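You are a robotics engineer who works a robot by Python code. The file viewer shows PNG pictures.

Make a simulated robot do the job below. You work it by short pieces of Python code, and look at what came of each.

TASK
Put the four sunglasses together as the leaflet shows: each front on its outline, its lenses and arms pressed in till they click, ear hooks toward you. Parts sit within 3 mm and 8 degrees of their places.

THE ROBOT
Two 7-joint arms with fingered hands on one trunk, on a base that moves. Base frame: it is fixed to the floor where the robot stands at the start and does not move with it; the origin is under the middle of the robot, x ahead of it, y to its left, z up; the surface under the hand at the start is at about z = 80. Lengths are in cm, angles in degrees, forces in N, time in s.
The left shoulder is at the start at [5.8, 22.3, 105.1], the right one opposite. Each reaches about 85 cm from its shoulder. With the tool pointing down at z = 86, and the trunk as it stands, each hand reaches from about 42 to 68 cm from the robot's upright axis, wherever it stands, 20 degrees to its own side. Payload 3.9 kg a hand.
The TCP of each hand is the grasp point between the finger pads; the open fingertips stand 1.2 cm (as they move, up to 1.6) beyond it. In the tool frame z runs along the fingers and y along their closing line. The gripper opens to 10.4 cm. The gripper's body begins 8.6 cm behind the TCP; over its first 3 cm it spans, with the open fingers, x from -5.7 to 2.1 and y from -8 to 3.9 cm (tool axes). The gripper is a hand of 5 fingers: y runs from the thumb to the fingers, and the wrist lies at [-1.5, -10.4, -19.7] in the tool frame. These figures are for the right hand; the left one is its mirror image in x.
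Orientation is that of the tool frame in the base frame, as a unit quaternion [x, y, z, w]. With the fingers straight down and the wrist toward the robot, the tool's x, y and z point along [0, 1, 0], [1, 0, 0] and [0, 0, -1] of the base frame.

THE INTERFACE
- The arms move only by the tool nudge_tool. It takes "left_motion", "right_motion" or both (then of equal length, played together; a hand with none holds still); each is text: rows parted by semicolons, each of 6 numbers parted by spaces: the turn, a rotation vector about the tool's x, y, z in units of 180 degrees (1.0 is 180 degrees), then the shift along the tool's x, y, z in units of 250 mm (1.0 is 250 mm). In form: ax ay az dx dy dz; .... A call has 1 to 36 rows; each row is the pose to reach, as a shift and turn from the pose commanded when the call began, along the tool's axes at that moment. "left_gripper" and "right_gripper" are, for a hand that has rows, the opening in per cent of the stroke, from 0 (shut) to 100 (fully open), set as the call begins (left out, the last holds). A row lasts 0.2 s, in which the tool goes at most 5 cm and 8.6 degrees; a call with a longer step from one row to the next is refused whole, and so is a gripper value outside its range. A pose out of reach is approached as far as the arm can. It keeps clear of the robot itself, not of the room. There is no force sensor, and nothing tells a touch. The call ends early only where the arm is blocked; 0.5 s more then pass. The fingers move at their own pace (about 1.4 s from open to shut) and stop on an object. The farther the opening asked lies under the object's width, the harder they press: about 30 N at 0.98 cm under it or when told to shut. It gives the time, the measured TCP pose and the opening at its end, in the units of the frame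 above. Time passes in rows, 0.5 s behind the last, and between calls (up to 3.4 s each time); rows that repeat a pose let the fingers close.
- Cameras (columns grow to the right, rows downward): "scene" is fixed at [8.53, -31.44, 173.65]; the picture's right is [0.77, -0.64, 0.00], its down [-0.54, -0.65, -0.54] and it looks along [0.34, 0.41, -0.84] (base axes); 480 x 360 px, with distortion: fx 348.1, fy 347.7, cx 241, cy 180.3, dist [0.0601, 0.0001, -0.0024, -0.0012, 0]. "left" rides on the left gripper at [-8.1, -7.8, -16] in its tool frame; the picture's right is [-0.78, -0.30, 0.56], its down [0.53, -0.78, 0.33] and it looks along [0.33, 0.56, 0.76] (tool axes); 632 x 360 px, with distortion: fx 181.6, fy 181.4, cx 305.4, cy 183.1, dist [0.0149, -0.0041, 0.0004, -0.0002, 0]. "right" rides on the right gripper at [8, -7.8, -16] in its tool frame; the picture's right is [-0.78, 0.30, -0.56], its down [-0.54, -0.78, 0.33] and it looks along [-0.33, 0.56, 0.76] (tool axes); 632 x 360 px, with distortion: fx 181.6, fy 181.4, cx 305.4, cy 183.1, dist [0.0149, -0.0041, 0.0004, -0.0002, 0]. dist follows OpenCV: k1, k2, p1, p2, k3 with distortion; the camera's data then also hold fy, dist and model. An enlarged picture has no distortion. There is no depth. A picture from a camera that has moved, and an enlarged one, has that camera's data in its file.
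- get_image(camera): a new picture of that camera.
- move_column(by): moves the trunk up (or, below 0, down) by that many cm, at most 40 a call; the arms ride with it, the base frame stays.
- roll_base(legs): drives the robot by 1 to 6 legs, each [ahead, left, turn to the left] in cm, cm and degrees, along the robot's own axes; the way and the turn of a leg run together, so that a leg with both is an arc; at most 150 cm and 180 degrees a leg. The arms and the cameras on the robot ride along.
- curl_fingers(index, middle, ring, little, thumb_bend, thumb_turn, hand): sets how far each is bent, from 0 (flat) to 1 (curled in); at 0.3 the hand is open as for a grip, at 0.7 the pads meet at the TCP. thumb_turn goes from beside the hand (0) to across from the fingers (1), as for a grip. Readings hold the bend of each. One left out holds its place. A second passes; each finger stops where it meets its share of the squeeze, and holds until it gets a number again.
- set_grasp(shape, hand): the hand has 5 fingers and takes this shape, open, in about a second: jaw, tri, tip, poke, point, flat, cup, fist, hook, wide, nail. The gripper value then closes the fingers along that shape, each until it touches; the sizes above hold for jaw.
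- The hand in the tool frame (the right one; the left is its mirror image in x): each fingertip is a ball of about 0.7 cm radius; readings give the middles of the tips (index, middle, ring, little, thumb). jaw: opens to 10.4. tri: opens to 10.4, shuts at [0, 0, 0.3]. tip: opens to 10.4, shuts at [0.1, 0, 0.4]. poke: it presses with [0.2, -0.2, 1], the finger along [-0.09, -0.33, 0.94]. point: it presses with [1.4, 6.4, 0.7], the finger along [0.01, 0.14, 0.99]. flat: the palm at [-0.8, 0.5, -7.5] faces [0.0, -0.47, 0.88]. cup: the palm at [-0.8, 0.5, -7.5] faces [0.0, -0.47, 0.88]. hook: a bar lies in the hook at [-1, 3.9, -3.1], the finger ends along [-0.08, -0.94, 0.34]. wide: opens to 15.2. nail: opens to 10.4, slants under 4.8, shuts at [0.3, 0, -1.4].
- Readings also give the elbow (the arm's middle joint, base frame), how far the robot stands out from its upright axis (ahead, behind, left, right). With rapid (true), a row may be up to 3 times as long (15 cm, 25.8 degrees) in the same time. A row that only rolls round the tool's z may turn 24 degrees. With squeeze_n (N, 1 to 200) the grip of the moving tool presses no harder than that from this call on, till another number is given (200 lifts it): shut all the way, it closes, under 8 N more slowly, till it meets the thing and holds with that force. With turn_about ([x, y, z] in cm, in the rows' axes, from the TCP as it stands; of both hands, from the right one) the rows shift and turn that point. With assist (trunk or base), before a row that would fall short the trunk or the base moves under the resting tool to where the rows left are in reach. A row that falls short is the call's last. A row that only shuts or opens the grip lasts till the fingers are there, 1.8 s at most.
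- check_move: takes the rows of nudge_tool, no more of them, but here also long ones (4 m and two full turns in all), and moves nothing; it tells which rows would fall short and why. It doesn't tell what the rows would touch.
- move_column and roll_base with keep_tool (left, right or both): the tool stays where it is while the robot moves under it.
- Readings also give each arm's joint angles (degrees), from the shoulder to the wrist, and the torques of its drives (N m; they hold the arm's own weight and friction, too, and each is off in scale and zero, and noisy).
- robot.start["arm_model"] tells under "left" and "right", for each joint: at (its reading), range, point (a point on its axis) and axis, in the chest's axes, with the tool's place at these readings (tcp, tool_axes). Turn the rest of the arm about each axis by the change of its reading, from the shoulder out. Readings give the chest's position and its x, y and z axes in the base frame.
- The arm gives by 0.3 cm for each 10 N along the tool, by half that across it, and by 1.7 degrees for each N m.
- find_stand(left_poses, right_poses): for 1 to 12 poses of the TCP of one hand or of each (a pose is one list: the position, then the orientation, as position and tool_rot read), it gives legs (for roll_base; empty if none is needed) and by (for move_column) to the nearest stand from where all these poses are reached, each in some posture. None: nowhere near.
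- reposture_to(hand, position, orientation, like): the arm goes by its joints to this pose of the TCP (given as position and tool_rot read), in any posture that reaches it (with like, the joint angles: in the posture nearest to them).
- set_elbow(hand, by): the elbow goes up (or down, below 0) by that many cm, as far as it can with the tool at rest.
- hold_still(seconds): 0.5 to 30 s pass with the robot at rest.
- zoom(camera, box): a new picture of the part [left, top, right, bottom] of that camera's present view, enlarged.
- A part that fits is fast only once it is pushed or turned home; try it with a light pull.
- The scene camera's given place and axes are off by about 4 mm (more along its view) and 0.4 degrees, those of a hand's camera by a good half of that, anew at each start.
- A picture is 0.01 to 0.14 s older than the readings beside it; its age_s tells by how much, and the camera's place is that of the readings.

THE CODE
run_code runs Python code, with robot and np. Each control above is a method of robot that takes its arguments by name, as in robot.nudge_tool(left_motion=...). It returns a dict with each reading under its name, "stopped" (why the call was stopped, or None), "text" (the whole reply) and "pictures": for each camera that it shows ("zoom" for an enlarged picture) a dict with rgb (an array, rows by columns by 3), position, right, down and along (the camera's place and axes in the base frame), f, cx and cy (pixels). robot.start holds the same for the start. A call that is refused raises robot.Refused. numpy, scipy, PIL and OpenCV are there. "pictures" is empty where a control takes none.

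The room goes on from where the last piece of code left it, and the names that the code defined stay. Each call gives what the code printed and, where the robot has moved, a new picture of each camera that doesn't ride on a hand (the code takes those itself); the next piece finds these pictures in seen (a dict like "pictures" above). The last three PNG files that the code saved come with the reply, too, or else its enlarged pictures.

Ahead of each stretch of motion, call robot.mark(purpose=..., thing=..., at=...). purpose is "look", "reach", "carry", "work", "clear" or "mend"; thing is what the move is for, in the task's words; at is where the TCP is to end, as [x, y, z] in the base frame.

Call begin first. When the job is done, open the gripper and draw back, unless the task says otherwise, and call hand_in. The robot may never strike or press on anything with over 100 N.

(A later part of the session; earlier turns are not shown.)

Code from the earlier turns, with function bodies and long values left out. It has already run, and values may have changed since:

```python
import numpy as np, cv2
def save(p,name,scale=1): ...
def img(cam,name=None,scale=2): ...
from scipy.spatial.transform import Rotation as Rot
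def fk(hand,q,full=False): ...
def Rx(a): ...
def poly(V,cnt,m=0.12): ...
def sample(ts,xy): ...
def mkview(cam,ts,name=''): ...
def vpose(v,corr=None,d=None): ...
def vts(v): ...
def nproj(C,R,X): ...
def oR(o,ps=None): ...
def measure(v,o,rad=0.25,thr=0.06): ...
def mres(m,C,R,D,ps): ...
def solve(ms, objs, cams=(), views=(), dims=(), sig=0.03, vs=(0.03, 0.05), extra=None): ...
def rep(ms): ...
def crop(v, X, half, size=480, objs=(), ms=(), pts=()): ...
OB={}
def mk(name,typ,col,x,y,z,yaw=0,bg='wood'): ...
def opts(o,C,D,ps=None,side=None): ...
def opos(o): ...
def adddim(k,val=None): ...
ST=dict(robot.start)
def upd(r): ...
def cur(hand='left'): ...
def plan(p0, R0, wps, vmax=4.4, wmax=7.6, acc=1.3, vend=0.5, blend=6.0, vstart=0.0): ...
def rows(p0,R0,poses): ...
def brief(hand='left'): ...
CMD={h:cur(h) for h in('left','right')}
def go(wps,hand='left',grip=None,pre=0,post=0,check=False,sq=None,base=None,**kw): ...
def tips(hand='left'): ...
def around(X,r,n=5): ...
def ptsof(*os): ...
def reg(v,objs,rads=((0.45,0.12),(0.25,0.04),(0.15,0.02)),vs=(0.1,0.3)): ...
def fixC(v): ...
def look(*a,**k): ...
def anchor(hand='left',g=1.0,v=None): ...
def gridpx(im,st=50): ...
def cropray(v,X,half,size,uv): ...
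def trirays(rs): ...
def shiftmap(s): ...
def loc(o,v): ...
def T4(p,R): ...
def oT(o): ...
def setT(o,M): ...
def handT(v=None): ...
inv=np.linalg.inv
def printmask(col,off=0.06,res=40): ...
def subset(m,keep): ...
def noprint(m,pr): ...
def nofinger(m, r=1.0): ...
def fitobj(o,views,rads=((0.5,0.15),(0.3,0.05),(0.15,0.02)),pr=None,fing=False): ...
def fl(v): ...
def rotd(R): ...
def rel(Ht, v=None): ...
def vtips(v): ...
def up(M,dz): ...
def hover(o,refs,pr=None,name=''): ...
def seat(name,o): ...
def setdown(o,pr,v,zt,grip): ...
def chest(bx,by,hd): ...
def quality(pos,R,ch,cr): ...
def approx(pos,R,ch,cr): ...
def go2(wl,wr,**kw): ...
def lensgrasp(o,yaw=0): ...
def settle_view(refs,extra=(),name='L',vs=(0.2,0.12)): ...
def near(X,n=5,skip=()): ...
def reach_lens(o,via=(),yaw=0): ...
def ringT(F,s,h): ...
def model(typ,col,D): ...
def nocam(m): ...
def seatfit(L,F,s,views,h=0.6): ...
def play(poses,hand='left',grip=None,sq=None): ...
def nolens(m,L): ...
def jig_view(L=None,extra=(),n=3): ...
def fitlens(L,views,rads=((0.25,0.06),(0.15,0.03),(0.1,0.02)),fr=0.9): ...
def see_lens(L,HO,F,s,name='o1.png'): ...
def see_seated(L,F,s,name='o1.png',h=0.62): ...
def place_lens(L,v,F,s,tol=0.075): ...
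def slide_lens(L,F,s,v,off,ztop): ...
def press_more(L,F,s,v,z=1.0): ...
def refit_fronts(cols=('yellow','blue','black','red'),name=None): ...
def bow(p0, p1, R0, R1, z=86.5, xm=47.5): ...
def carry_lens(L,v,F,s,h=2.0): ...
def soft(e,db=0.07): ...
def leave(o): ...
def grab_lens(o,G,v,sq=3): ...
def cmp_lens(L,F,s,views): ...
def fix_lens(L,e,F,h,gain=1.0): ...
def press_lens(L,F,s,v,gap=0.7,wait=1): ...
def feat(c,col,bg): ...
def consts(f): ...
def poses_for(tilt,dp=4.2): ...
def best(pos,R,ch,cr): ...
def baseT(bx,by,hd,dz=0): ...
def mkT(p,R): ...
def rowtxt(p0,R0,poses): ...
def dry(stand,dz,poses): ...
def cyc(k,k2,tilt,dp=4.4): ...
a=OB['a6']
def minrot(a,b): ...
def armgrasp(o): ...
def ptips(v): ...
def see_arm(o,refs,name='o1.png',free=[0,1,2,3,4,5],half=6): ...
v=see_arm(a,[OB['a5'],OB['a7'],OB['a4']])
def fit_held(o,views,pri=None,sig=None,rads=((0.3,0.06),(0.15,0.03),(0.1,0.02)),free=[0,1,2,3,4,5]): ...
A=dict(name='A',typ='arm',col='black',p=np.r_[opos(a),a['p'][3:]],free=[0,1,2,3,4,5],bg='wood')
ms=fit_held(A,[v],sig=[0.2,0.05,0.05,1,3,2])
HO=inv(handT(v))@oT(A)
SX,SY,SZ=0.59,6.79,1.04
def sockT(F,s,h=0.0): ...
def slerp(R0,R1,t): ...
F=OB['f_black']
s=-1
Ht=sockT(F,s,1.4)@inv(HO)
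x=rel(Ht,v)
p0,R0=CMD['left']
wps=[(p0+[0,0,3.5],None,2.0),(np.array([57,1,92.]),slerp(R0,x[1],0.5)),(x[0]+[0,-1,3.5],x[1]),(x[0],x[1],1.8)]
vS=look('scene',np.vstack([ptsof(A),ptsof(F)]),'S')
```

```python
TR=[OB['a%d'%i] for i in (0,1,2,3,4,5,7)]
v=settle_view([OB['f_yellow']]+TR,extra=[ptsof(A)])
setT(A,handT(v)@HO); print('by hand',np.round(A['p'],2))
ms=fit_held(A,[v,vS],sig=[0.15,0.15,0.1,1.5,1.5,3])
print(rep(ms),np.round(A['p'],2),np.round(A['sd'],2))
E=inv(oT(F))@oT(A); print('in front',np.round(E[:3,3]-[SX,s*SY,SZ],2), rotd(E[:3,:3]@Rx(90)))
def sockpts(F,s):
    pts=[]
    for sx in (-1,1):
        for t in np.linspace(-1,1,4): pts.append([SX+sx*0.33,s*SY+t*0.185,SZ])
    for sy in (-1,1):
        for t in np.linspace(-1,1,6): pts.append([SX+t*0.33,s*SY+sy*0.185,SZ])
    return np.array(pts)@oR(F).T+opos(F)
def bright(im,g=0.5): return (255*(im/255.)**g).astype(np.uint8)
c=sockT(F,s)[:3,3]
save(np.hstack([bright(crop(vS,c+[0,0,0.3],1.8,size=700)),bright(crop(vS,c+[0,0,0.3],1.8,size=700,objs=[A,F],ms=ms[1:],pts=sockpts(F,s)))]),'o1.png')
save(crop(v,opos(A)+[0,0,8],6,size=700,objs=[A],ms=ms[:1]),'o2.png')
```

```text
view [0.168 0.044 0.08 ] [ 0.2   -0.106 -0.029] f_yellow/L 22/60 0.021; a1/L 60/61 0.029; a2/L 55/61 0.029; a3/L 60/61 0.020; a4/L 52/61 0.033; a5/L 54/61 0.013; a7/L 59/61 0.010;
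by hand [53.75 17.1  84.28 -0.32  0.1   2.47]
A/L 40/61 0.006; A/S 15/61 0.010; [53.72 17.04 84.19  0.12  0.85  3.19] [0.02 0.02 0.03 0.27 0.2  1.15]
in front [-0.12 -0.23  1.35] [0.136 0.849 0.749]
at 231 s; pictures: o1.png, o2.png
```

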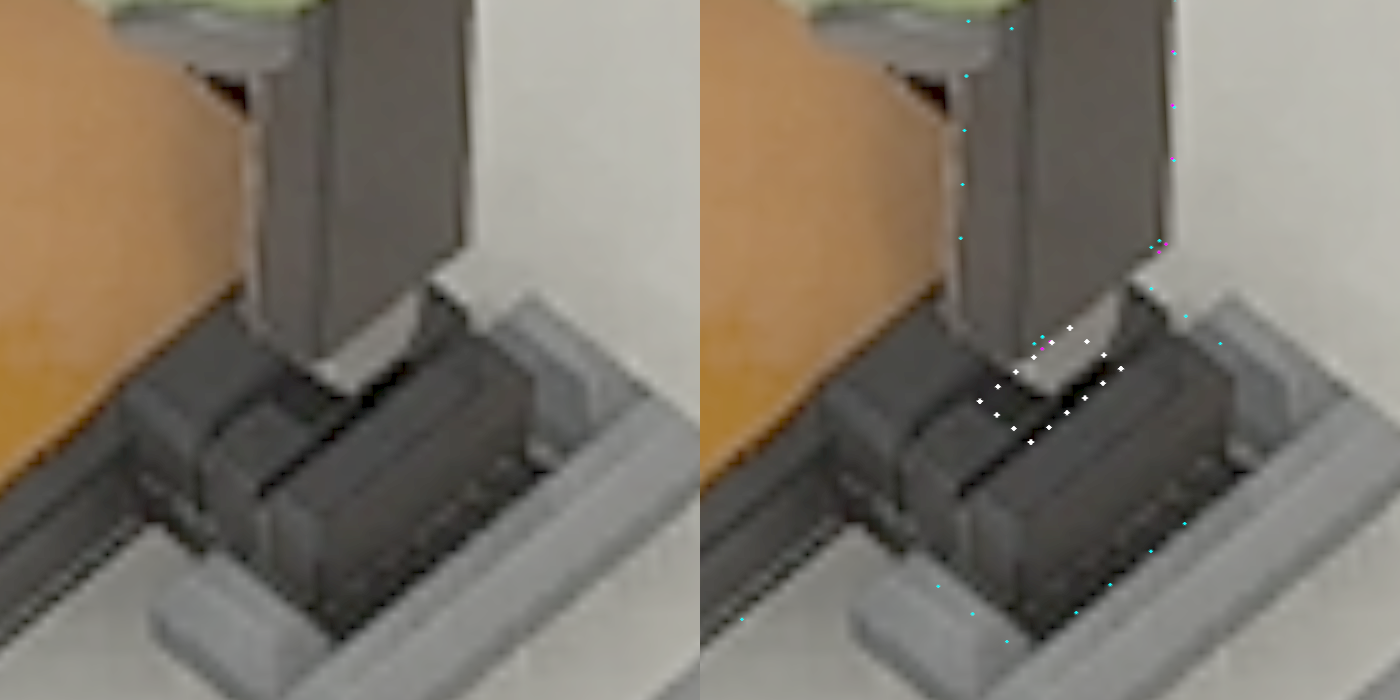

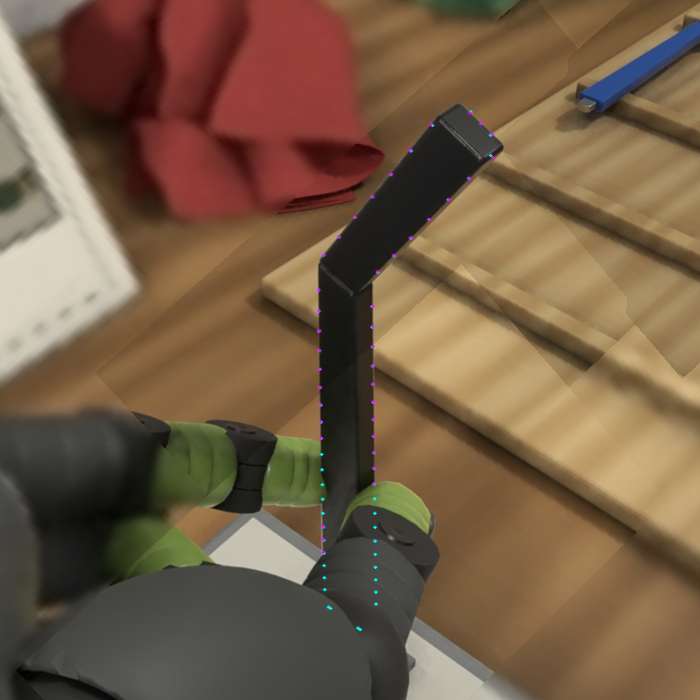

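```python
def cmd_for(Tnow,Tgoal,db=0.03):
    # hand command that takes the held part from Tnow to Tgoal
    D=Tgoal@inv(Tnow); p,R=CMD['left']
    return D[:3,:3]@p+D[:3,3], D[:3,:3]@R
OFF=np.array([0,0.03,0])
Tg=sockT(F,s,0.72); Tg[:3,3]+=OFF
x=cmd_for(oT(A),Tg); print(x[0]-CMD['left'][0])
HO=inv(handT(v))@oT(A)
p0,R0=CMD['left']
play([(np.r_[x[0][:2],(p0[2]+x[0][2])/2],x[1]),x])
def see_held(F,s,refs,name='o1.png',g=0.5):
    global v,vS,ms
    setT(A,handT()@HO)
    v=settle_view(refs,extra=[ptsof(A)])
    setT(A,handT(v)@HO); p1=A['p'].copy()
    vS=look('scene',np.vstack([ptsof(A),ptsof(F)]),'S')
    ms=fit_held(A,[v,vS],sig=[0.1,0.1,0.08,1.5,1.5,2],rads=((0.2,0.05),(0.12,0.03),(0.1,0.02)))
    E=inv(oT(F))@oT(A); print(rep(ms),'fit-hand',np.round(A['p']-p1,2))
    print('in front',np.round(E[:3,3]-[SX,s*SY,SZ],2), rotd(E[:3,:3]@Rx(90)))
    c=sockT(F,s)[:3,3]
    save(np.hstack([bright(crop(vS,c+[0,0,0.3],1.8,size=700),g),bright(crop(vS,c+[0,0,0.3],1.8,size=700,objs=[A,F],ms=ms[1:],pts=sockpts(F,s)),g)]),name)
    return E
refs=[OB['f_yellow']]+TR[1:]
E=see_held(F,s,refs)
```

```text
[ 0.053  0.275 -0.629]
left t 231.9 pos [53.62 17.7  87.67] rot [-60.2   -2.8    7.05] w 0.54 stop None q [109.3, 111.9, -113.1, 121.8, 110.5, -16.4, 37.9]
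   2 rows; off the command by [-0.097  0.088 -0.061] [0.09 0.29 0.3 ] torques [2.76, -3.25, 9.03, 0.86, 0.19, 0.98, 0.0]
view [0.208 0.088 0.123] [ 0.131 -0.111 -0.015] f_yellow/L 21/60 0.021; a1/L 60/61 0.032; a2/L 56/61 0.034; a3/L 61/61 0.021; a4/L 51/61 0.030; a5/L 45/61 0.018; a7/L 59/61 0.010;
A/L 39/61 0.006; A/S 16/61 0.005; fit-hand [ 0.    0.02 -0.01  0.23  0.03 -0.8 ]
in front [-0.04  0.1   0.73] [ 0.362  0.216 -0.54 ]
at 232 s; pictures: scene, o1.png
```

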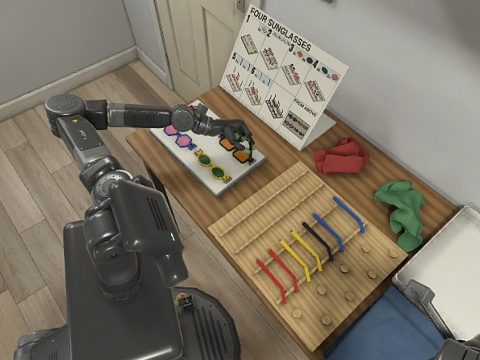

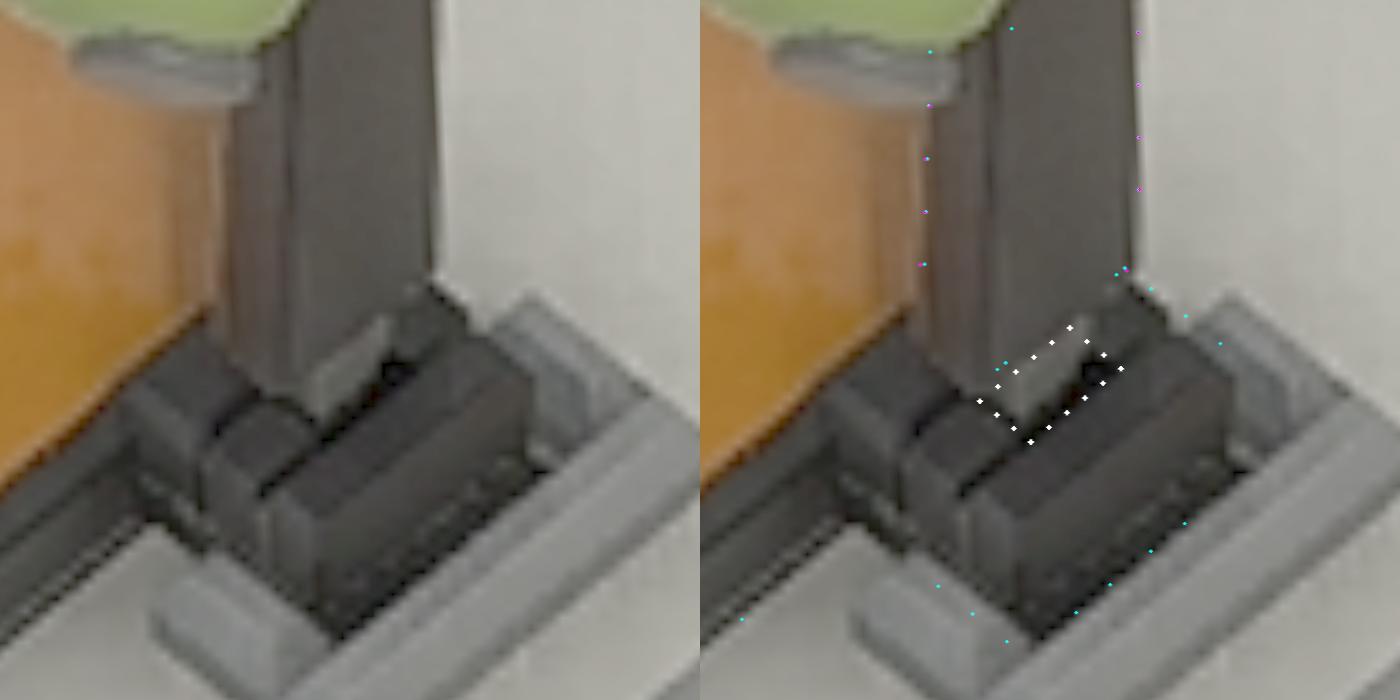

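```python
HO=inv(handT(v))@oT(A)
p0,R0=CMD['left']
robot.mark(purpose='work',thing='black arm (first): peg into socket',at=fl(p0+[0,0,-0.73]))
play([(p0+[0.02,-0.01,-0.3],R0),(p0+[0.02,-0.01,-0.6],R0)])
E=see_held(F,s,refs)
```

```text
left t 232.7 pos [53.59 17.65 87.29] rot [-60.35  -2.89   7.06] w 0.52 stop None q [109.8, 111.8, -114.6, 121.5, 111.3, -15.6, 36.5]
   2 rows; off the command by [-0.147  0.048  0.159] [-0.06  0.22  0.35] torques [1.68, -1.97, 8.12, 1.06, 0.01, 0.69, -0.05]
view [ 0.246  0.145 -0.038] [ 0.175 -0.162  0.021] f_yellow/L 21/60 0.023; a1/L 60/61 0.026; a2/L 53/61 0.030; a3/L 61/61 0.021; a4/L 52/61 0.031; a5/L 46/61 0.017; a7/L 59/61 0.008;
A/L 39/61 0.007; A/S 12/61 0.005; fit-hand [ 0.02 -0.03  0.06 -0.22 -0.1   0.39]
in front [-0.03  0.06  0.25] [ 0.102  0.05  -0.13 ]
at 233 s; pictures: scene, o1.png
```

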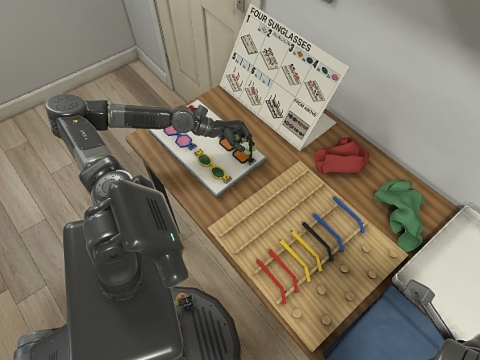

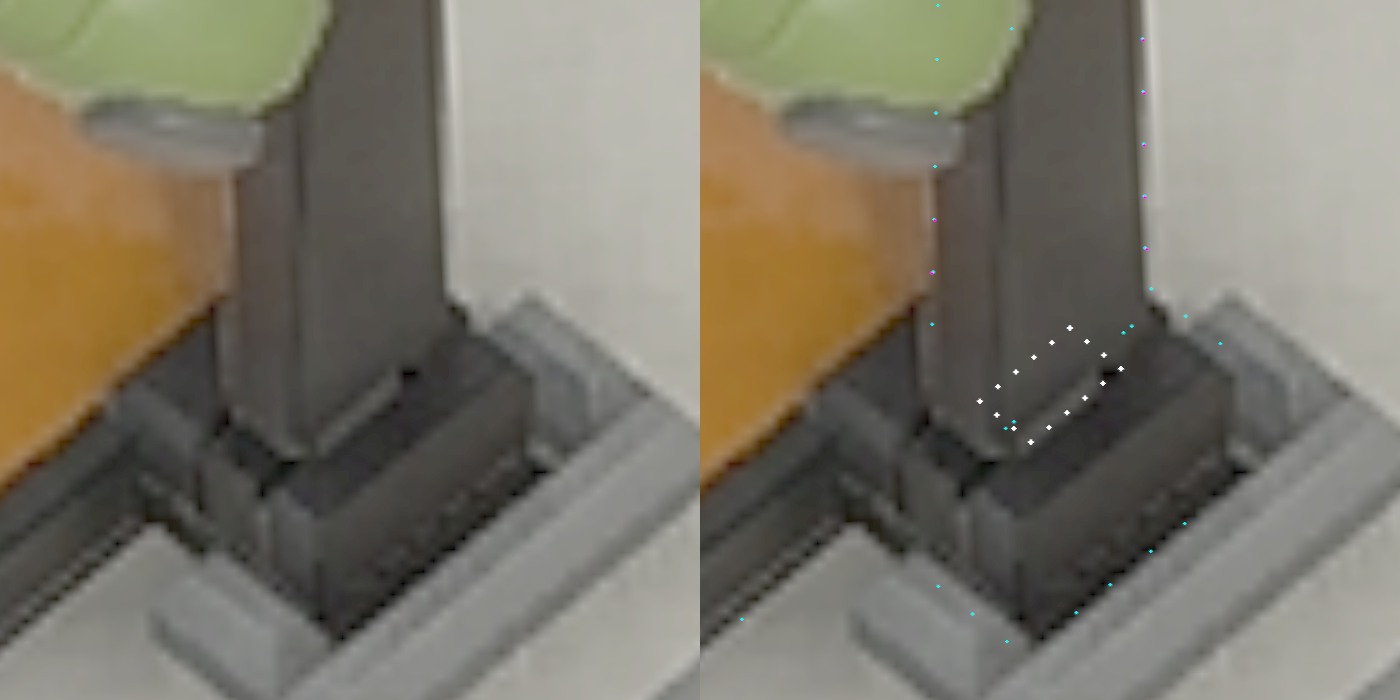

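```python
def jac():
    q=np.array(ST['left_joint angles'],float)
    x,Rt,P,Ax=fk('left',q,True)
    cr=np.array(ST['chest axes']).T
    return np.array([cr@np.cross(Ax[i],x-P[i]) for i in range(7)])/100
def force(t0):
    J=jac(); dt=np.array(ST['left_joint torques'])-t0
    w=np.array([1,1,1,1.5,3,3,3.])
    f=np.linalg.lstsq(J*w[:,None],dt*w,rcond=None)[0]
    return np.round(f,1)
t0=np.array([2.76,-3.25,9.03,0.86,0.19,0.98,0.0]); print(force(t0))
p0,R0=CMD['left']
play([(p0,R0),(p0+[0,0,-0.2],R0),(p0+[0,0,-0.4],R0),(p0+[0,0,-0.6],R0)],grip=0,sq=18)
print(force(t0), ST['left_fingertips'])
E=see_held(F,s,refs)
```

```text
[-3.4  2.4 -0.2]
left t 234.0 pos [53.73 17.75 87.01] rot [-60.43  -2.97   6.88] w 0.53 stop None q [110.7, 111.6, -116.1, 121.0, 112.5, -15.1, 34.8]
   4 rows; off the command by [-0.007  0.148  0.479] [-0.12  0.06  0.25] torques [0.4, -3.3, 4.11, -0.54, -0.34, -0.27, -0.27]
[  2.7  -1.5 -10.5] [[-0.19, 0.77, 0.38], [0.76, -0.16, -5.9], [2.39, -0.55, -6.59], [3.72, -0.59, -7.02], [-0.2, -0.97, 0.36]]
view [ 0.175  0.011 -0.044] [ 0.177 -0.114 -0.054] f_yellow/L 18/60 0.032; a1/L 58/61 0.027; a2/L 53/61 0.030; a3/L 61/61 0.021; a4/L 51/61 0.034; a5/L 45/61 0.018; a7/L 59/61 0.009;
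A/L 33/61 0.011; A/S 11/61 0.008; fit-hand [-0.08 -0.02  0.17  0.29  0.61  0.41]
in front [-0.03  0.04  0.06] [ 0.475  0.505 -0.074]
at 234 s; pictures: scene, o1.png
```

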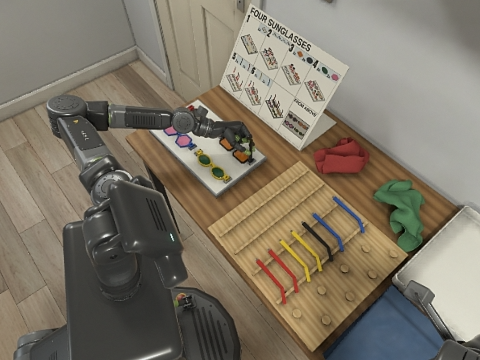

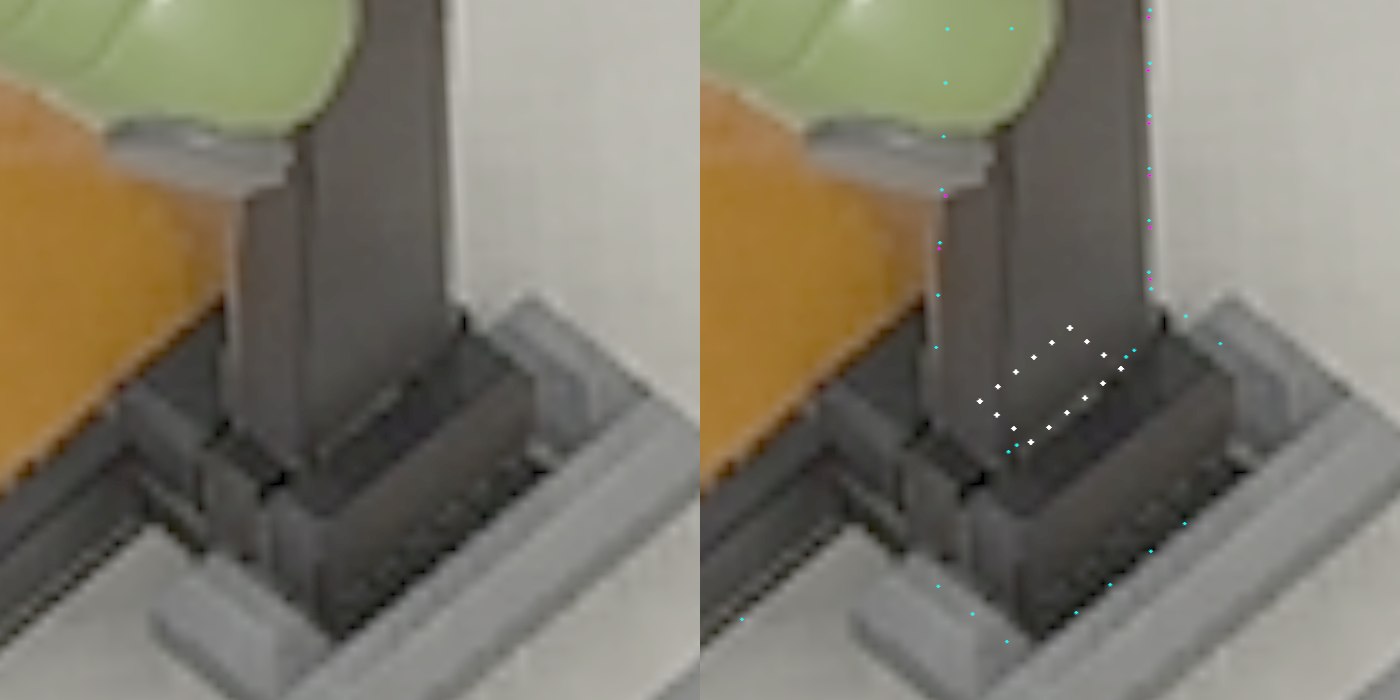

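```python
vS_10=vS; v_10=v
p0,R0=CMD['left']
play([(p0+[0,0,-0.2],R0),(p0+[0,0,-0.4],R0)])
print(force(t0), ST['left_fingertips'])
HO=inv(handT(v))@oT(A)
E=see_held(F,s,refs)
c=sockT(F,s)[:3,3]
save(np.vstack([np.hstack([bright(crop(w,c+dd,2.0,size=600)) for w in (vS_10,vS)]) for dd in ([-1,0,11.5],[0,0,0.3])]),'o2.png')
```

```text
left t 234.7 pos [53.6  17.78 86.87] rot [-60.38  -3.14   6.79] w 0.55 stop None q [111.4, 111.5, -117.0, 120.7, 113.2, -14.9, 33.6]
   2 rows; off the command by [-0.137  0.178  0.739] [-0.07 -0.12  0.25] torques [-0.75, -2.72, 1.89, -0.76, -0.58, -0.76, -0.37]
[  1.9  -1.1 -13.9] [[-0.19, 0.77, 0.38], [0.76, -0.16, -5.9], [2.39, -0.55, -6.59], [3.72, -0.59, -7.02], [-0.32, -1.12, 0.35]]
view [ 0.326 -0.024 -0.024] [ 0.142 -0.081 -0.05 ] f_yellow/L 17/60 0.032; a1/L 59/61 0.026; a2/L 55/61 0.028; a3/L 60/61 0.022; a4/L 52/61 0.031; a5/L 46/61 0.020; a7/L 59/61 0.008;
A/L 36/61 0.008; A/S 10/61 0.005; fit-hand [-0.03 -0.01  0.16  0.16  0.19  0.8 ]
in front [-0.01  0.03  0.11] [0.566 0.467 0.673]
at 235 s; pictures: scene, o1.png, o2.png
```

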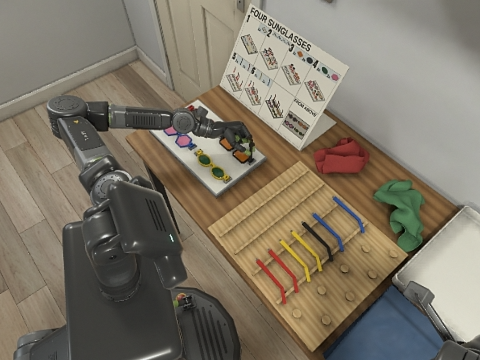

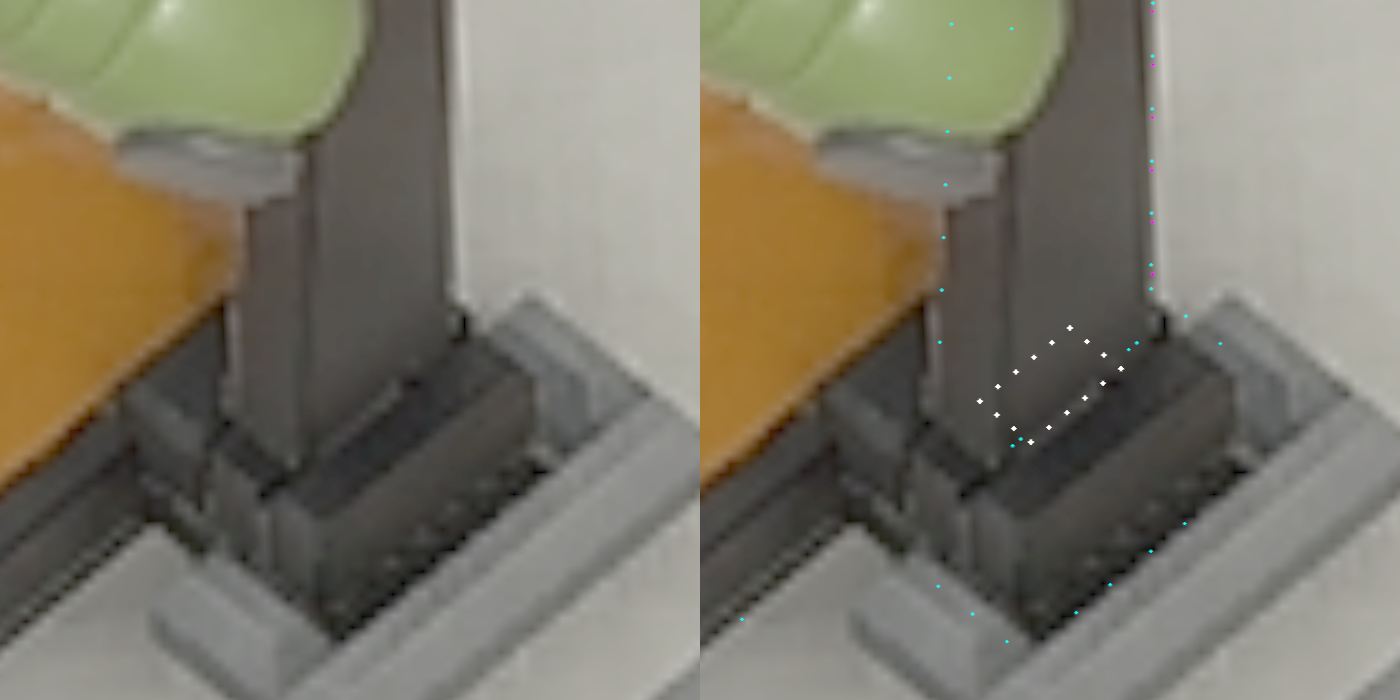

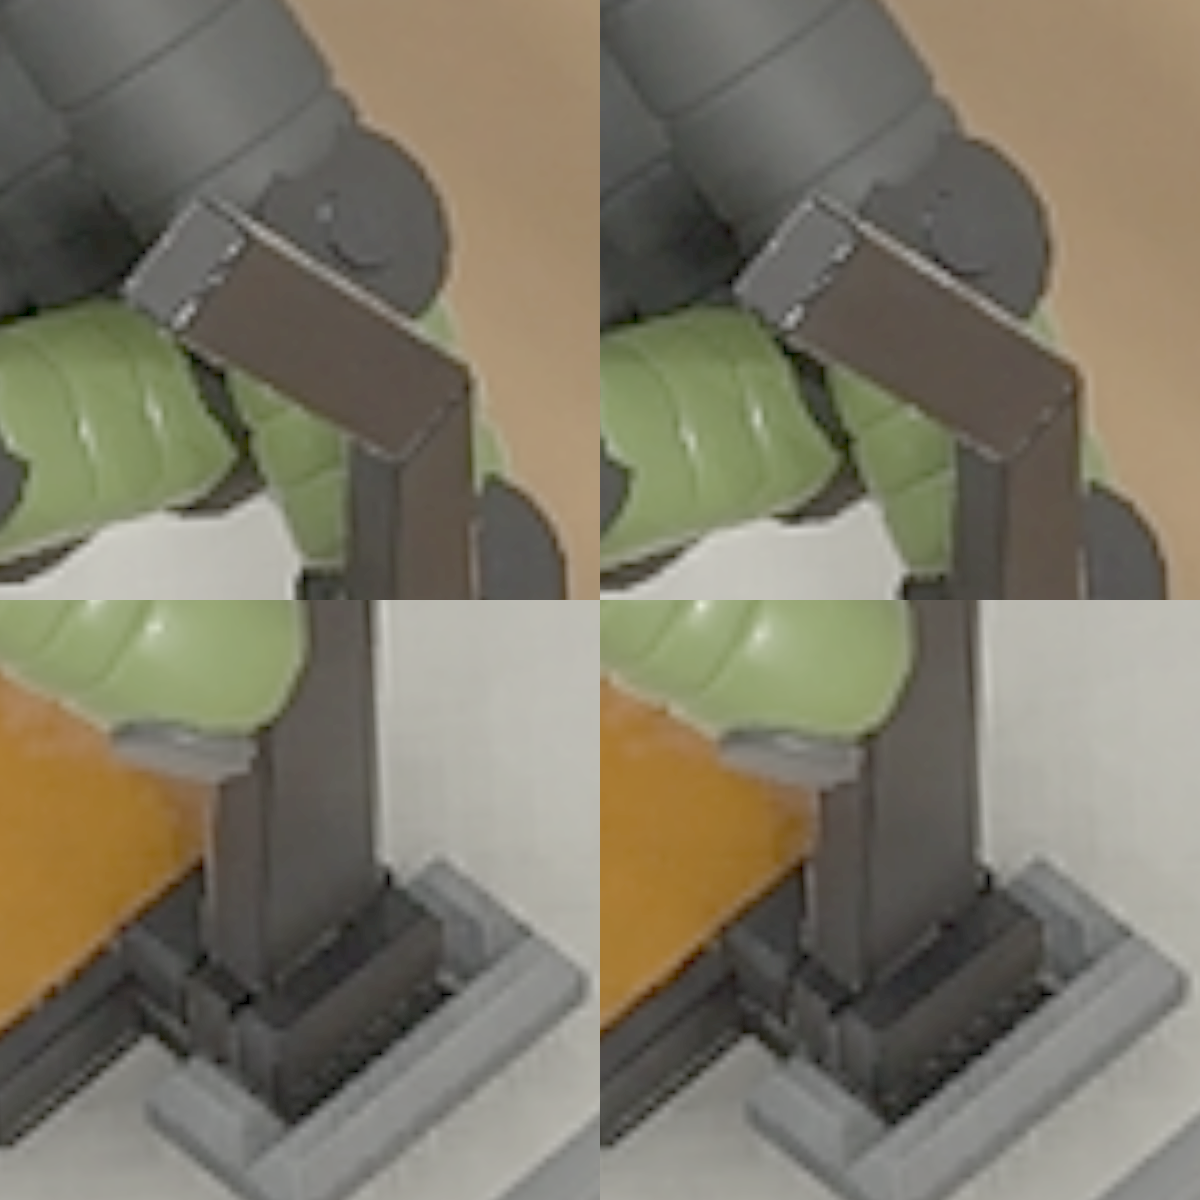

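```python
vS_15=vS
p0,R0=CMD['left']
robot.mark(purpose='work',thing='black arm (first): light pull to check the click',at=fl(p0+[0,0,1.1]))
play([(p0+[0,0,0.5],R0),(p0+[0,0,0.9],R0),(p0+[0,0,1.1],R0)])
print(force(t0), ST['left_fingertips'])
HO=inv(handT(v))@oT(A)
E=see_held(F,s,refs)
save(np.vstack([np.hstack([bright(crop(w,c+dd,2.0,size=600)) for w in (vS_15,vS)]) for dd in ([-1,0,11.5],[0,0,0.3])]),'o2.png')
```

```text
left t 235.7 pos [53.7  17.93 87.33] rot [-60.13  -2.72   7.05] w 0.51 stop None q [109.3, 111.6, -114.1, 121.3, 111.4, -15.7, 36.6]
   3 rows; off the command by [-0.037  0.328  0.099] [0.15 0.37 0.26] torques [2.87, -1.95, 9.22, 0.78, 0.21, 0.97, 0.0]
[-3.2  3.2  2.1] [[-0.12, 0.86, 0.4], [0.76, -0.16, -5.9], [2.39, -0.55, -6.59], [3.72, -0.59, -7.02], [-0.04, -0.96, 0.27]]
view [ 0.215 -0.157 -0.048] [ 0.135 -0.038  0.034] f_yellow/L 20/60 0.028; a1/L 59/61 0.028; a2/L 56/61 0.028; a3/L 61/61 0.025; a4/L 52/61 0.029; a5/L 44/61 0.021; a7/L 59/61 0.011;
A/L 21/61 0.004; A/S 9/61 0.014; fit-hand [ 0.17  0.02  0.   -0.87 -2.2  -0.49]
in front [0.11 0.09 0.55] [-0.064 -1.094  0.182]
at 236 s; pictures: scene, o1.png, o2.png
```

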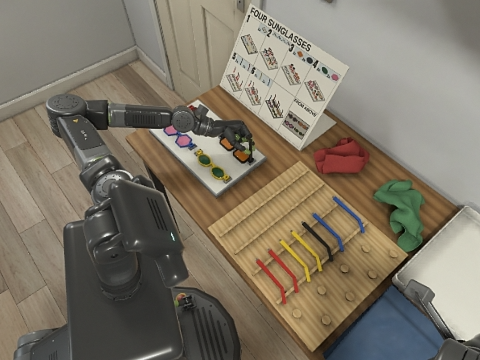

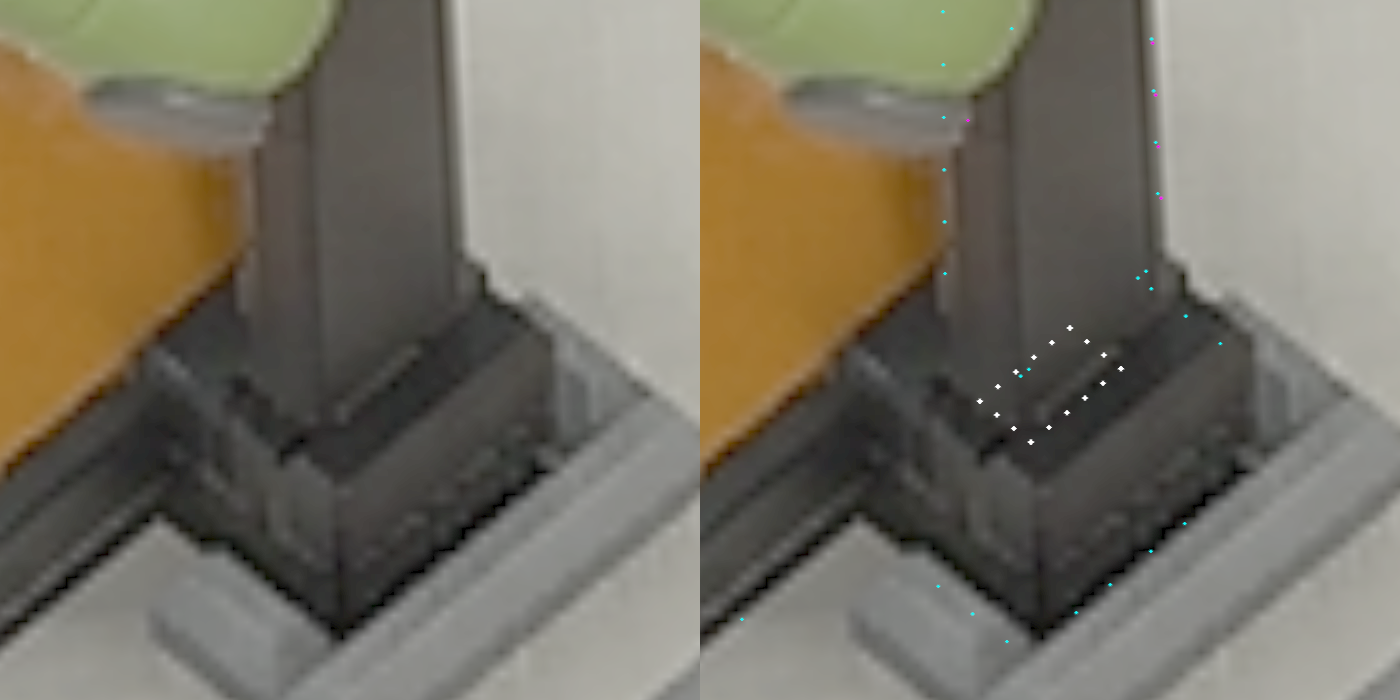

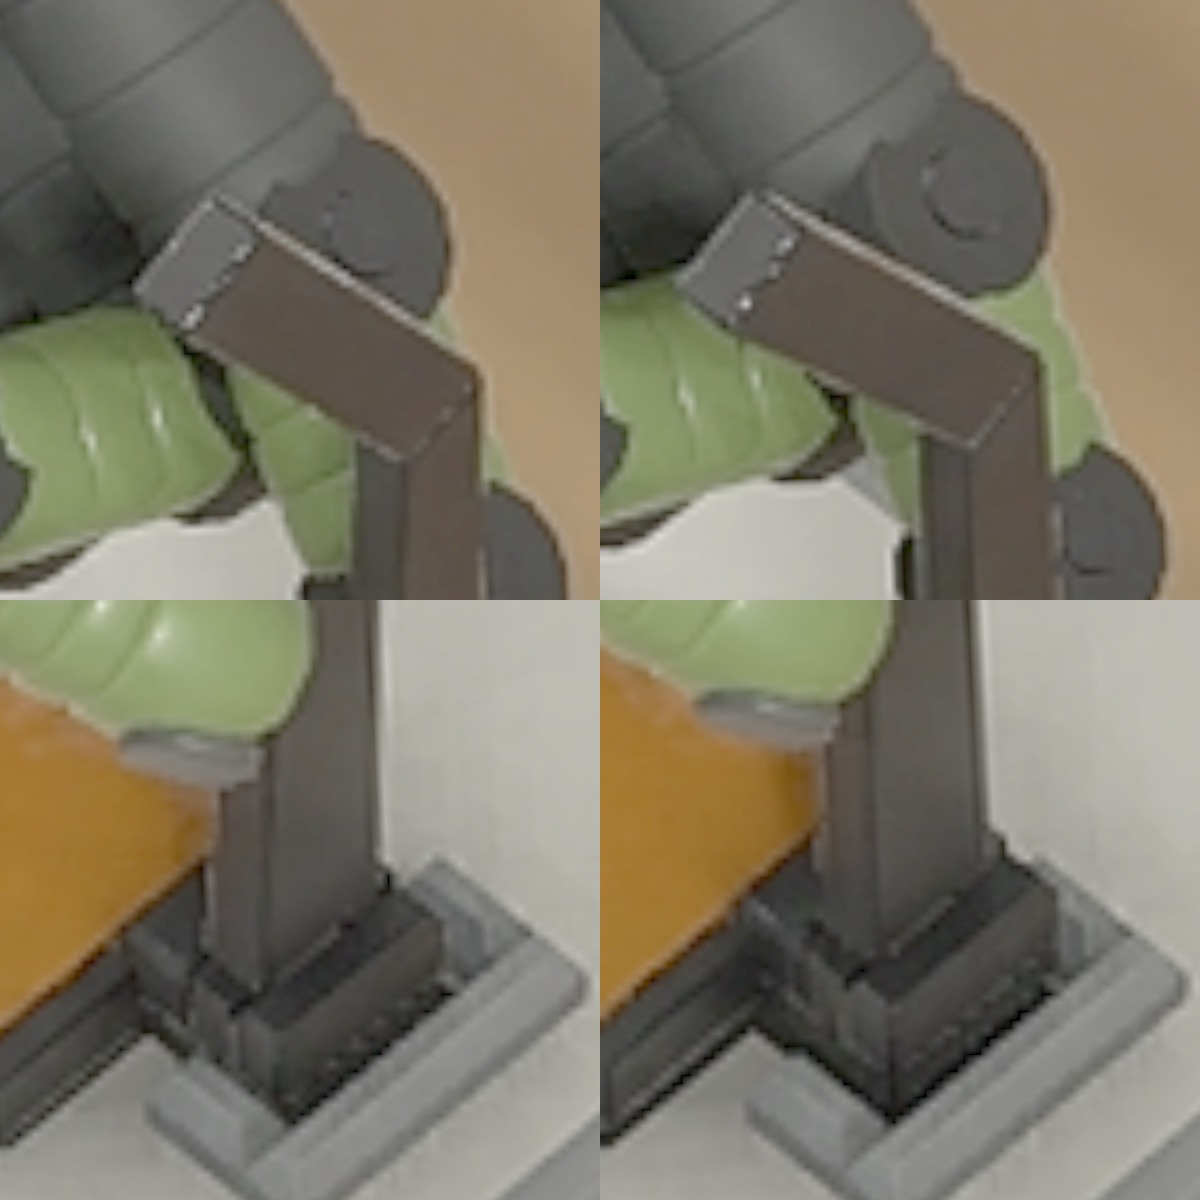

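```python
p0,R0=CMD['left']
play([(p0+[-0.03,0,-0.4],R0)])
vS=look('scene',np.vstack([ptsof(A),ptsof(F)]),'S')
save(np.vstack([np.hstack([bright(crop(w,c+dd,2.0,size=500)) for w in (vS_15,vS)]) for dd in ([-1,0,11.5],[0,0,0.3])]),'o2.png')
print(force(t0))
HS=[(0,2.1,0.4,0.75),(0,2.9,-0.6,0.9),(0,3.7,-1.8,1.05),(0,4.3,-3.2,1.15),(0,4.6,-4.7,1.25),(0,4.2,-6.4,1.4),(0,3.3,-8,1.6),
    (0,-2.1,0.3,0.75),(0,-2.9,-0.8,0.95),(0,-3.7,-2.1,1.15),(0,-4.5,-3.7,1.4),(0,-5,-5.5,1.7),(0,-5,-7.5,2.1),(0,-5,-9.5,2.3),
    (1.5,-10.4,-19.7,4.8),(1.5,-8,-16,4.3),(-8.1,-7.8,-16,2.8),(-5,-9,-18,2.2)]
for x_ in (1.5,3,4.6):
    for y_ in (-0.5,1.5,3.2):
        for z_ in (-4.4,-6.2,-8): HS.append((x_,y_,z_,1.2))
for x_ in (-0.3,1.8,3.9):
    for y_ in (-6,-3.3,-0.6,2.1):
        for z_ in (-10,-12): HS.append((x_,y_,z_,1.9))
HS=np.array(HS,float)
ARMP=np.array([[0,-t,0] for t in np.linspace(-0.6,9.66,22)]+[[-t*np.sin(np.radians(33)),-9.66-t*np.cos(np.radians(33)),0] for t in np.linspace(0.4,4,9)])
STAND={}
def obst(skip=()):
    L=[ARMP@T[:3,:3].T+T[:3,3] for k,T in STAND.items() if k not in skip]
    return np.vstack(L) if L else np.zeros((0,3))
def clear(wps,held=None,skip=(),base=None,**kw):
    p0,R0=base or CMD['left']; poses=[(p0,R0)]+list(plan(p0,R0,wps,**kw)); O=obst(skip); out=[]; low=[]
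    for (pa,Ra),(pb,Rb) in zip(poses[:-1],poses[1:]):
        d=99; zl=999
        for t in (0.33,0.66,1):
            p=pa+t*(pb-pa); R=slerp(Ra,Rb,t)
            S=HS[:,:3]@R.T+p; r=HS[:,3]
            if held is not None:
                T=mkT(p,R)@held; S=np.vstack([S,ARMP@T[:3,:3].T+T[:3,3]]); r=np.r_[r,np.full(len(ARMP),0.5)]
            if len(O): d=min(d,(np.linalg.norm(S[:,None]-O[None],axis=2)-r[:,None]-0.5).min())
            zl=min(zl,(S[:,2]-r).min())
        out.append(d); low.append(zl)
    print('clear',np.round(out,1)); print('low',np.round(low,1))
    return out
STAND['k1']=sockT(F,s,0.12)
def back_path(o):
    p0,R0=CMD['left']; G=armgrasp(o); pg,Rg=G[:3,3]+CORR_PICK,G[:3,:3]
    ymin=min(T[1,3] for T in STAND.values())
    w=[(p0+[0,2.4,1.3],R0,2.5),(np.array([p0[0],p0[1]+3.5,98.5]),slerp(R0,Rg,0.2))]
    if p0[1]>ymin+5: w.append((np.array([p0[0],p0[1]-3,101.]),slerp(R0,Rg,0.35)))
    w+=[(np.array([(p0[0]*2+pg[0])/3,ymin-4,100.5]),slerp(R0,Rg,0.55 if p0[1]<ymin+5 else 0.65)),(pg+[0,0.5,5.5],Rg),(pg,Rg,1.6)]
    return w
CORR_PICK=np.array([-0.1,-0.2,0.03])
a=OB['a4']; wps=back_path(a); clear(wps); go(wps,check=True)
```

```text
left t 236.4 pos [53.75 17.86 87.18] rot [-60.42  -2.97   7.05] w 0.56 stop None q [110.1, 111.7, -115.2, 121.1, 112.3, -15.3, 35.2]
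   1 rows; off the command by [0.043 0.258 0.349] [-0.13  0.14  0.38] torques [1.76, -1.96, 7.14, 0.13, -0.02, 0.38, -0.15]
[-2.2  2.7 -2.5]
clear [ 0.8  1.2  1.9  1.7  1.4  1.4  1.8  2.5  4.   5.3  6.6  9.6 13.4 17.6 21.6 24.7 26.5 27.2 27.5 27.6]
low [83.9 84.7 87.  91.2 95.2 97.3 98.2 98.6 98.3 96.8 94.9 93.1 91.3 89.5 88.1 86.7 85.4 83.8 82.3 81.3]
20 rows: every row is in reach
left fingertips at the last pose, as now bent (base frame): [[51.8, -13.6, 82.1], [50.5, -16.0, 87.9], [50.1, -14.8, 89.3], [49.9, -14.0, 90.3], [49.9, -13.6, 82.1]]
at 236 s; pictures: scene, o2.png
```

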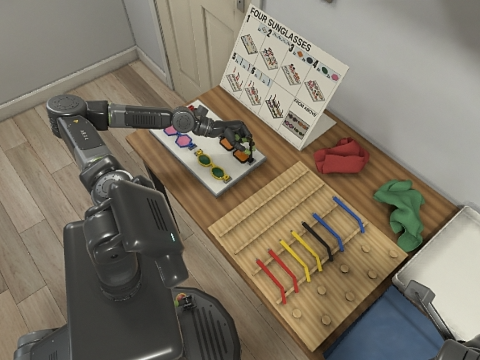

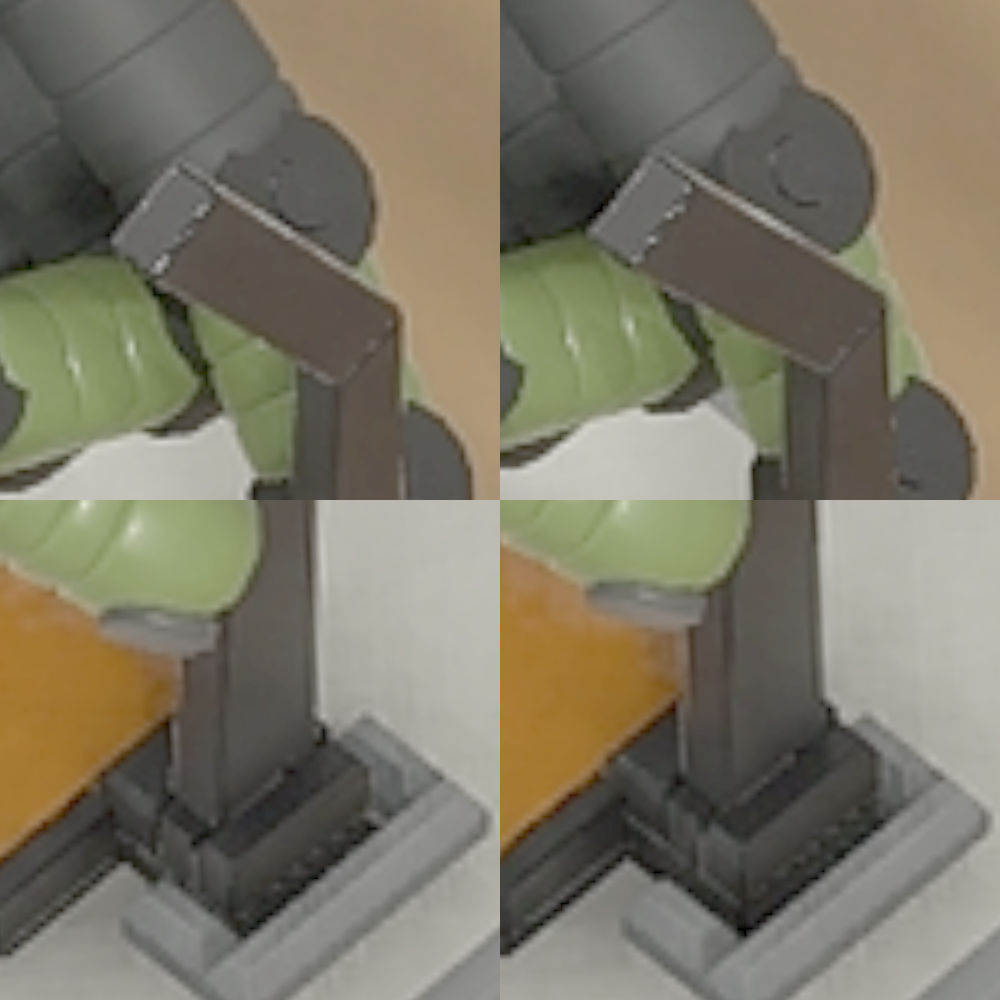

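```python
def back_path(o):
    p0,R0=CMD['left']; G=armgrasp(o); pg,Rg=G[:3,3]+CORR_PICK,G[:3,:3]
    ymin=min(T[1,3] for T in STAND.values())
    w=[(p0+[0,2.8,1.5],R0,2.5),(np.array([p0[0],p0[1]+4.5,100.]),slerp(R0,Rg,0.2))]
    if p0[1]>ymin+5: w.append((np.array([p0[0],p0[1]-3,101.5]),slerp(R0,Rg,0.35)))
    w+=[(np.array([(p0[0]*2+pg[0])/3,ymin-4,101]),slerp(R0,Rg,0.55 if p0[1]<ymin+5 else 0.65)),(pg+[0,0.5,5.5],Rg),(pg,Rg,1.6)]
    return w
wps=back_path(a); clear(wps)
robot.mark(purpose='reach',thing='black arm (second)',at=fl(wps[-1][0]))
go(wps,grip=2.8,pre=2)
def see_pick(o):
    global v
    left=[OB[n] for n in ONTRAY]
    refs=sorted(left,key=lambda q:abs(opos(q)[0]-opos(o)[0]))[:4]
    v=settle_view(refs,extra=[tips()])
    H=handT(v); G=armgrasp(o)
    print('hand-goal',np.round(H[:3,3]-G[:3,3],2),rotd(H[:3,:3]@G[:3,:3].T),'tips',np.round((ptips(v)-opos(o))@oR(o),2).tolist(), 'elbow',ST['left_elbow'])
    save(crop(v,opos(o)+[0,-5.4,0],7,size=700,objs=left,pts=ptips(v)),'o1.png')
ONTRAY=['a0','a1','a2','a3','a4','a5','a7']
see_pick(a)
```

```text
clear [ 0.8  1.2  2.1  2.5  2.4  2.9  2.9  3.   3.5  5.   5.9  7.6 10.6 14.4 18.4 22.2 25.  26.6 27.3 27.5 27.6]
low [83.9 84.6 86.5 90.1 94.6 97.8 99.  99.4 99.3 98.4 96.6 94.7 92.9 91.  89.3 87.9 86.6 85.2 83.7 82.2 81.3]
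left t 243.1 pos [ 50.92 -13.57  82.5 ] rot [30.09 -2.54  1.23] w 2.87 stop None q [113.7, 5.1, -116.5, 92.0, 71.5, -101.4, 97.0]
   23 rows; off the command by [0.029 0.337 0.117] [ 0.09 -0.05  0.27]
view [ 0.123 -0.003 -0.038] [-0.025 -0.209 -0.128] a4/L 35/61 0.014; a5/L 39/61 0.012; a3/L 34/61 0.017; a2/L 50/61 0.008;
hand-goal [0.04 0.11 0.05] [0.02  0.171 0.218] tips [[2.19, -3.79, 0.15], [-2.2, -3.89, 0.04]] elbow [43.4, 5.24, 112.28]
at 243 s; pictures: scene, o1.png
```

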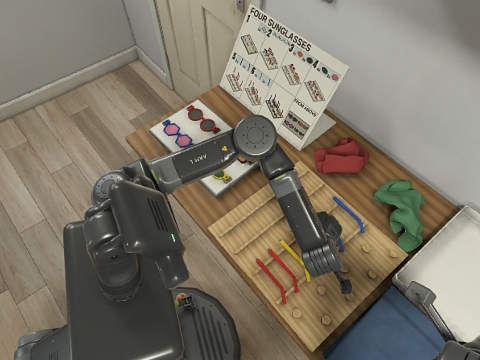

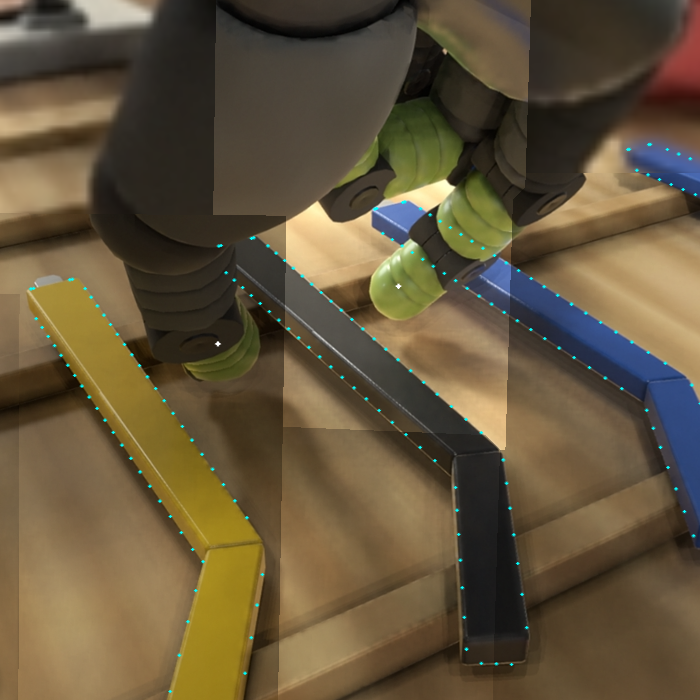

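```python
def grab(o,dz=0.0,dx=0.0):
    global A,HO,v,ms
    p0,R0=CMD['left']; p=p0+[dx,0,dz]
    play([(p,R0)]*2,grip=0,sq=6)
    left=[OB[n] for n in ONTRAY if n!=o['name']]
    refs=sorted(left,key=lambda q:abs(opos(q)[0]-opos(o)[0]))[:3]
    A=dict(name='A',typ='arm',col=o['col'],p=np.r_[opos(o),o['p'][3:]],free=[0,1,2,3,4,5],bg='wood')
    if len(refs)>=2: v=settle_view(refs,extra=[ptsof(A),tips()])
    else:
        v0=v; v=look('left',np.vstack([ptsof(A),tips()]),'L'); v['d']=v0['d'].copy()
    ms=fit_held(A,[v],sig=[0.2,0.05,0.05,1,3,2])
    print(rep(ms), np.round(A['p']-np.r_[opos(o),o['p'][3:]],2),'tips',np.round((ptips(v)-opos(A))@oR(A),2).tolist())
    HO=inv(handT(v))@oT(A)
    save(crop(v,opos(A)+[0,-7.4,0],7,size=700,objs=[A],ms=ms),'o1.png')
    ONTRAY.remove(o['name']); A['R0']=Rx(-90); A['bg']='white'; setT(A,handT(v)@HO)
grab(a,dz=-0.05)
K1=dict(name='K1',typ='arm',col='black',p=np.zeros(6),free=[0,1,2,3,4,5],bg='white',R0=Rx(-90)); setT(K1,STAND['k1'])
w=look('left',ptsof(K1),'L'); w['d']=v['d'].copy()
save(crop(w,opos(K1)+[0,0,5],10,size=800,objs=[K1,F]),'o2.png')
```

```text
left t 245.0 pos [ 51.04 -13.63  82.35] rot [30.09 -2.54  1.23] w 0.64 stop None q [113.6, 5.0, -116.5, 92.0, 71.5, -101.4, 97.1]
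   2 rows; off the command by [0.149 0.277 0.017] [ 0.09 -0.05  0.27] torques [14.18, 1.86, 7.23, -1.75, -0.46, -0.42, 0.02]
view [-0.046  0.017 -0.017] [ 0.013 -0.162 -0.093] a5/L 38/61 0.012; a3/L 44/61 0.018; a2/L 50/61 0.007;
A/L 24/61 0.010; [-0.14  0.   -0.    0.06  1.68 -0.33] tips [[0.94, -4.04, -0.05], [-1.05, -3.99, -0.11]]
at 245 s; pictures: scene, o1.png, o2.png
```

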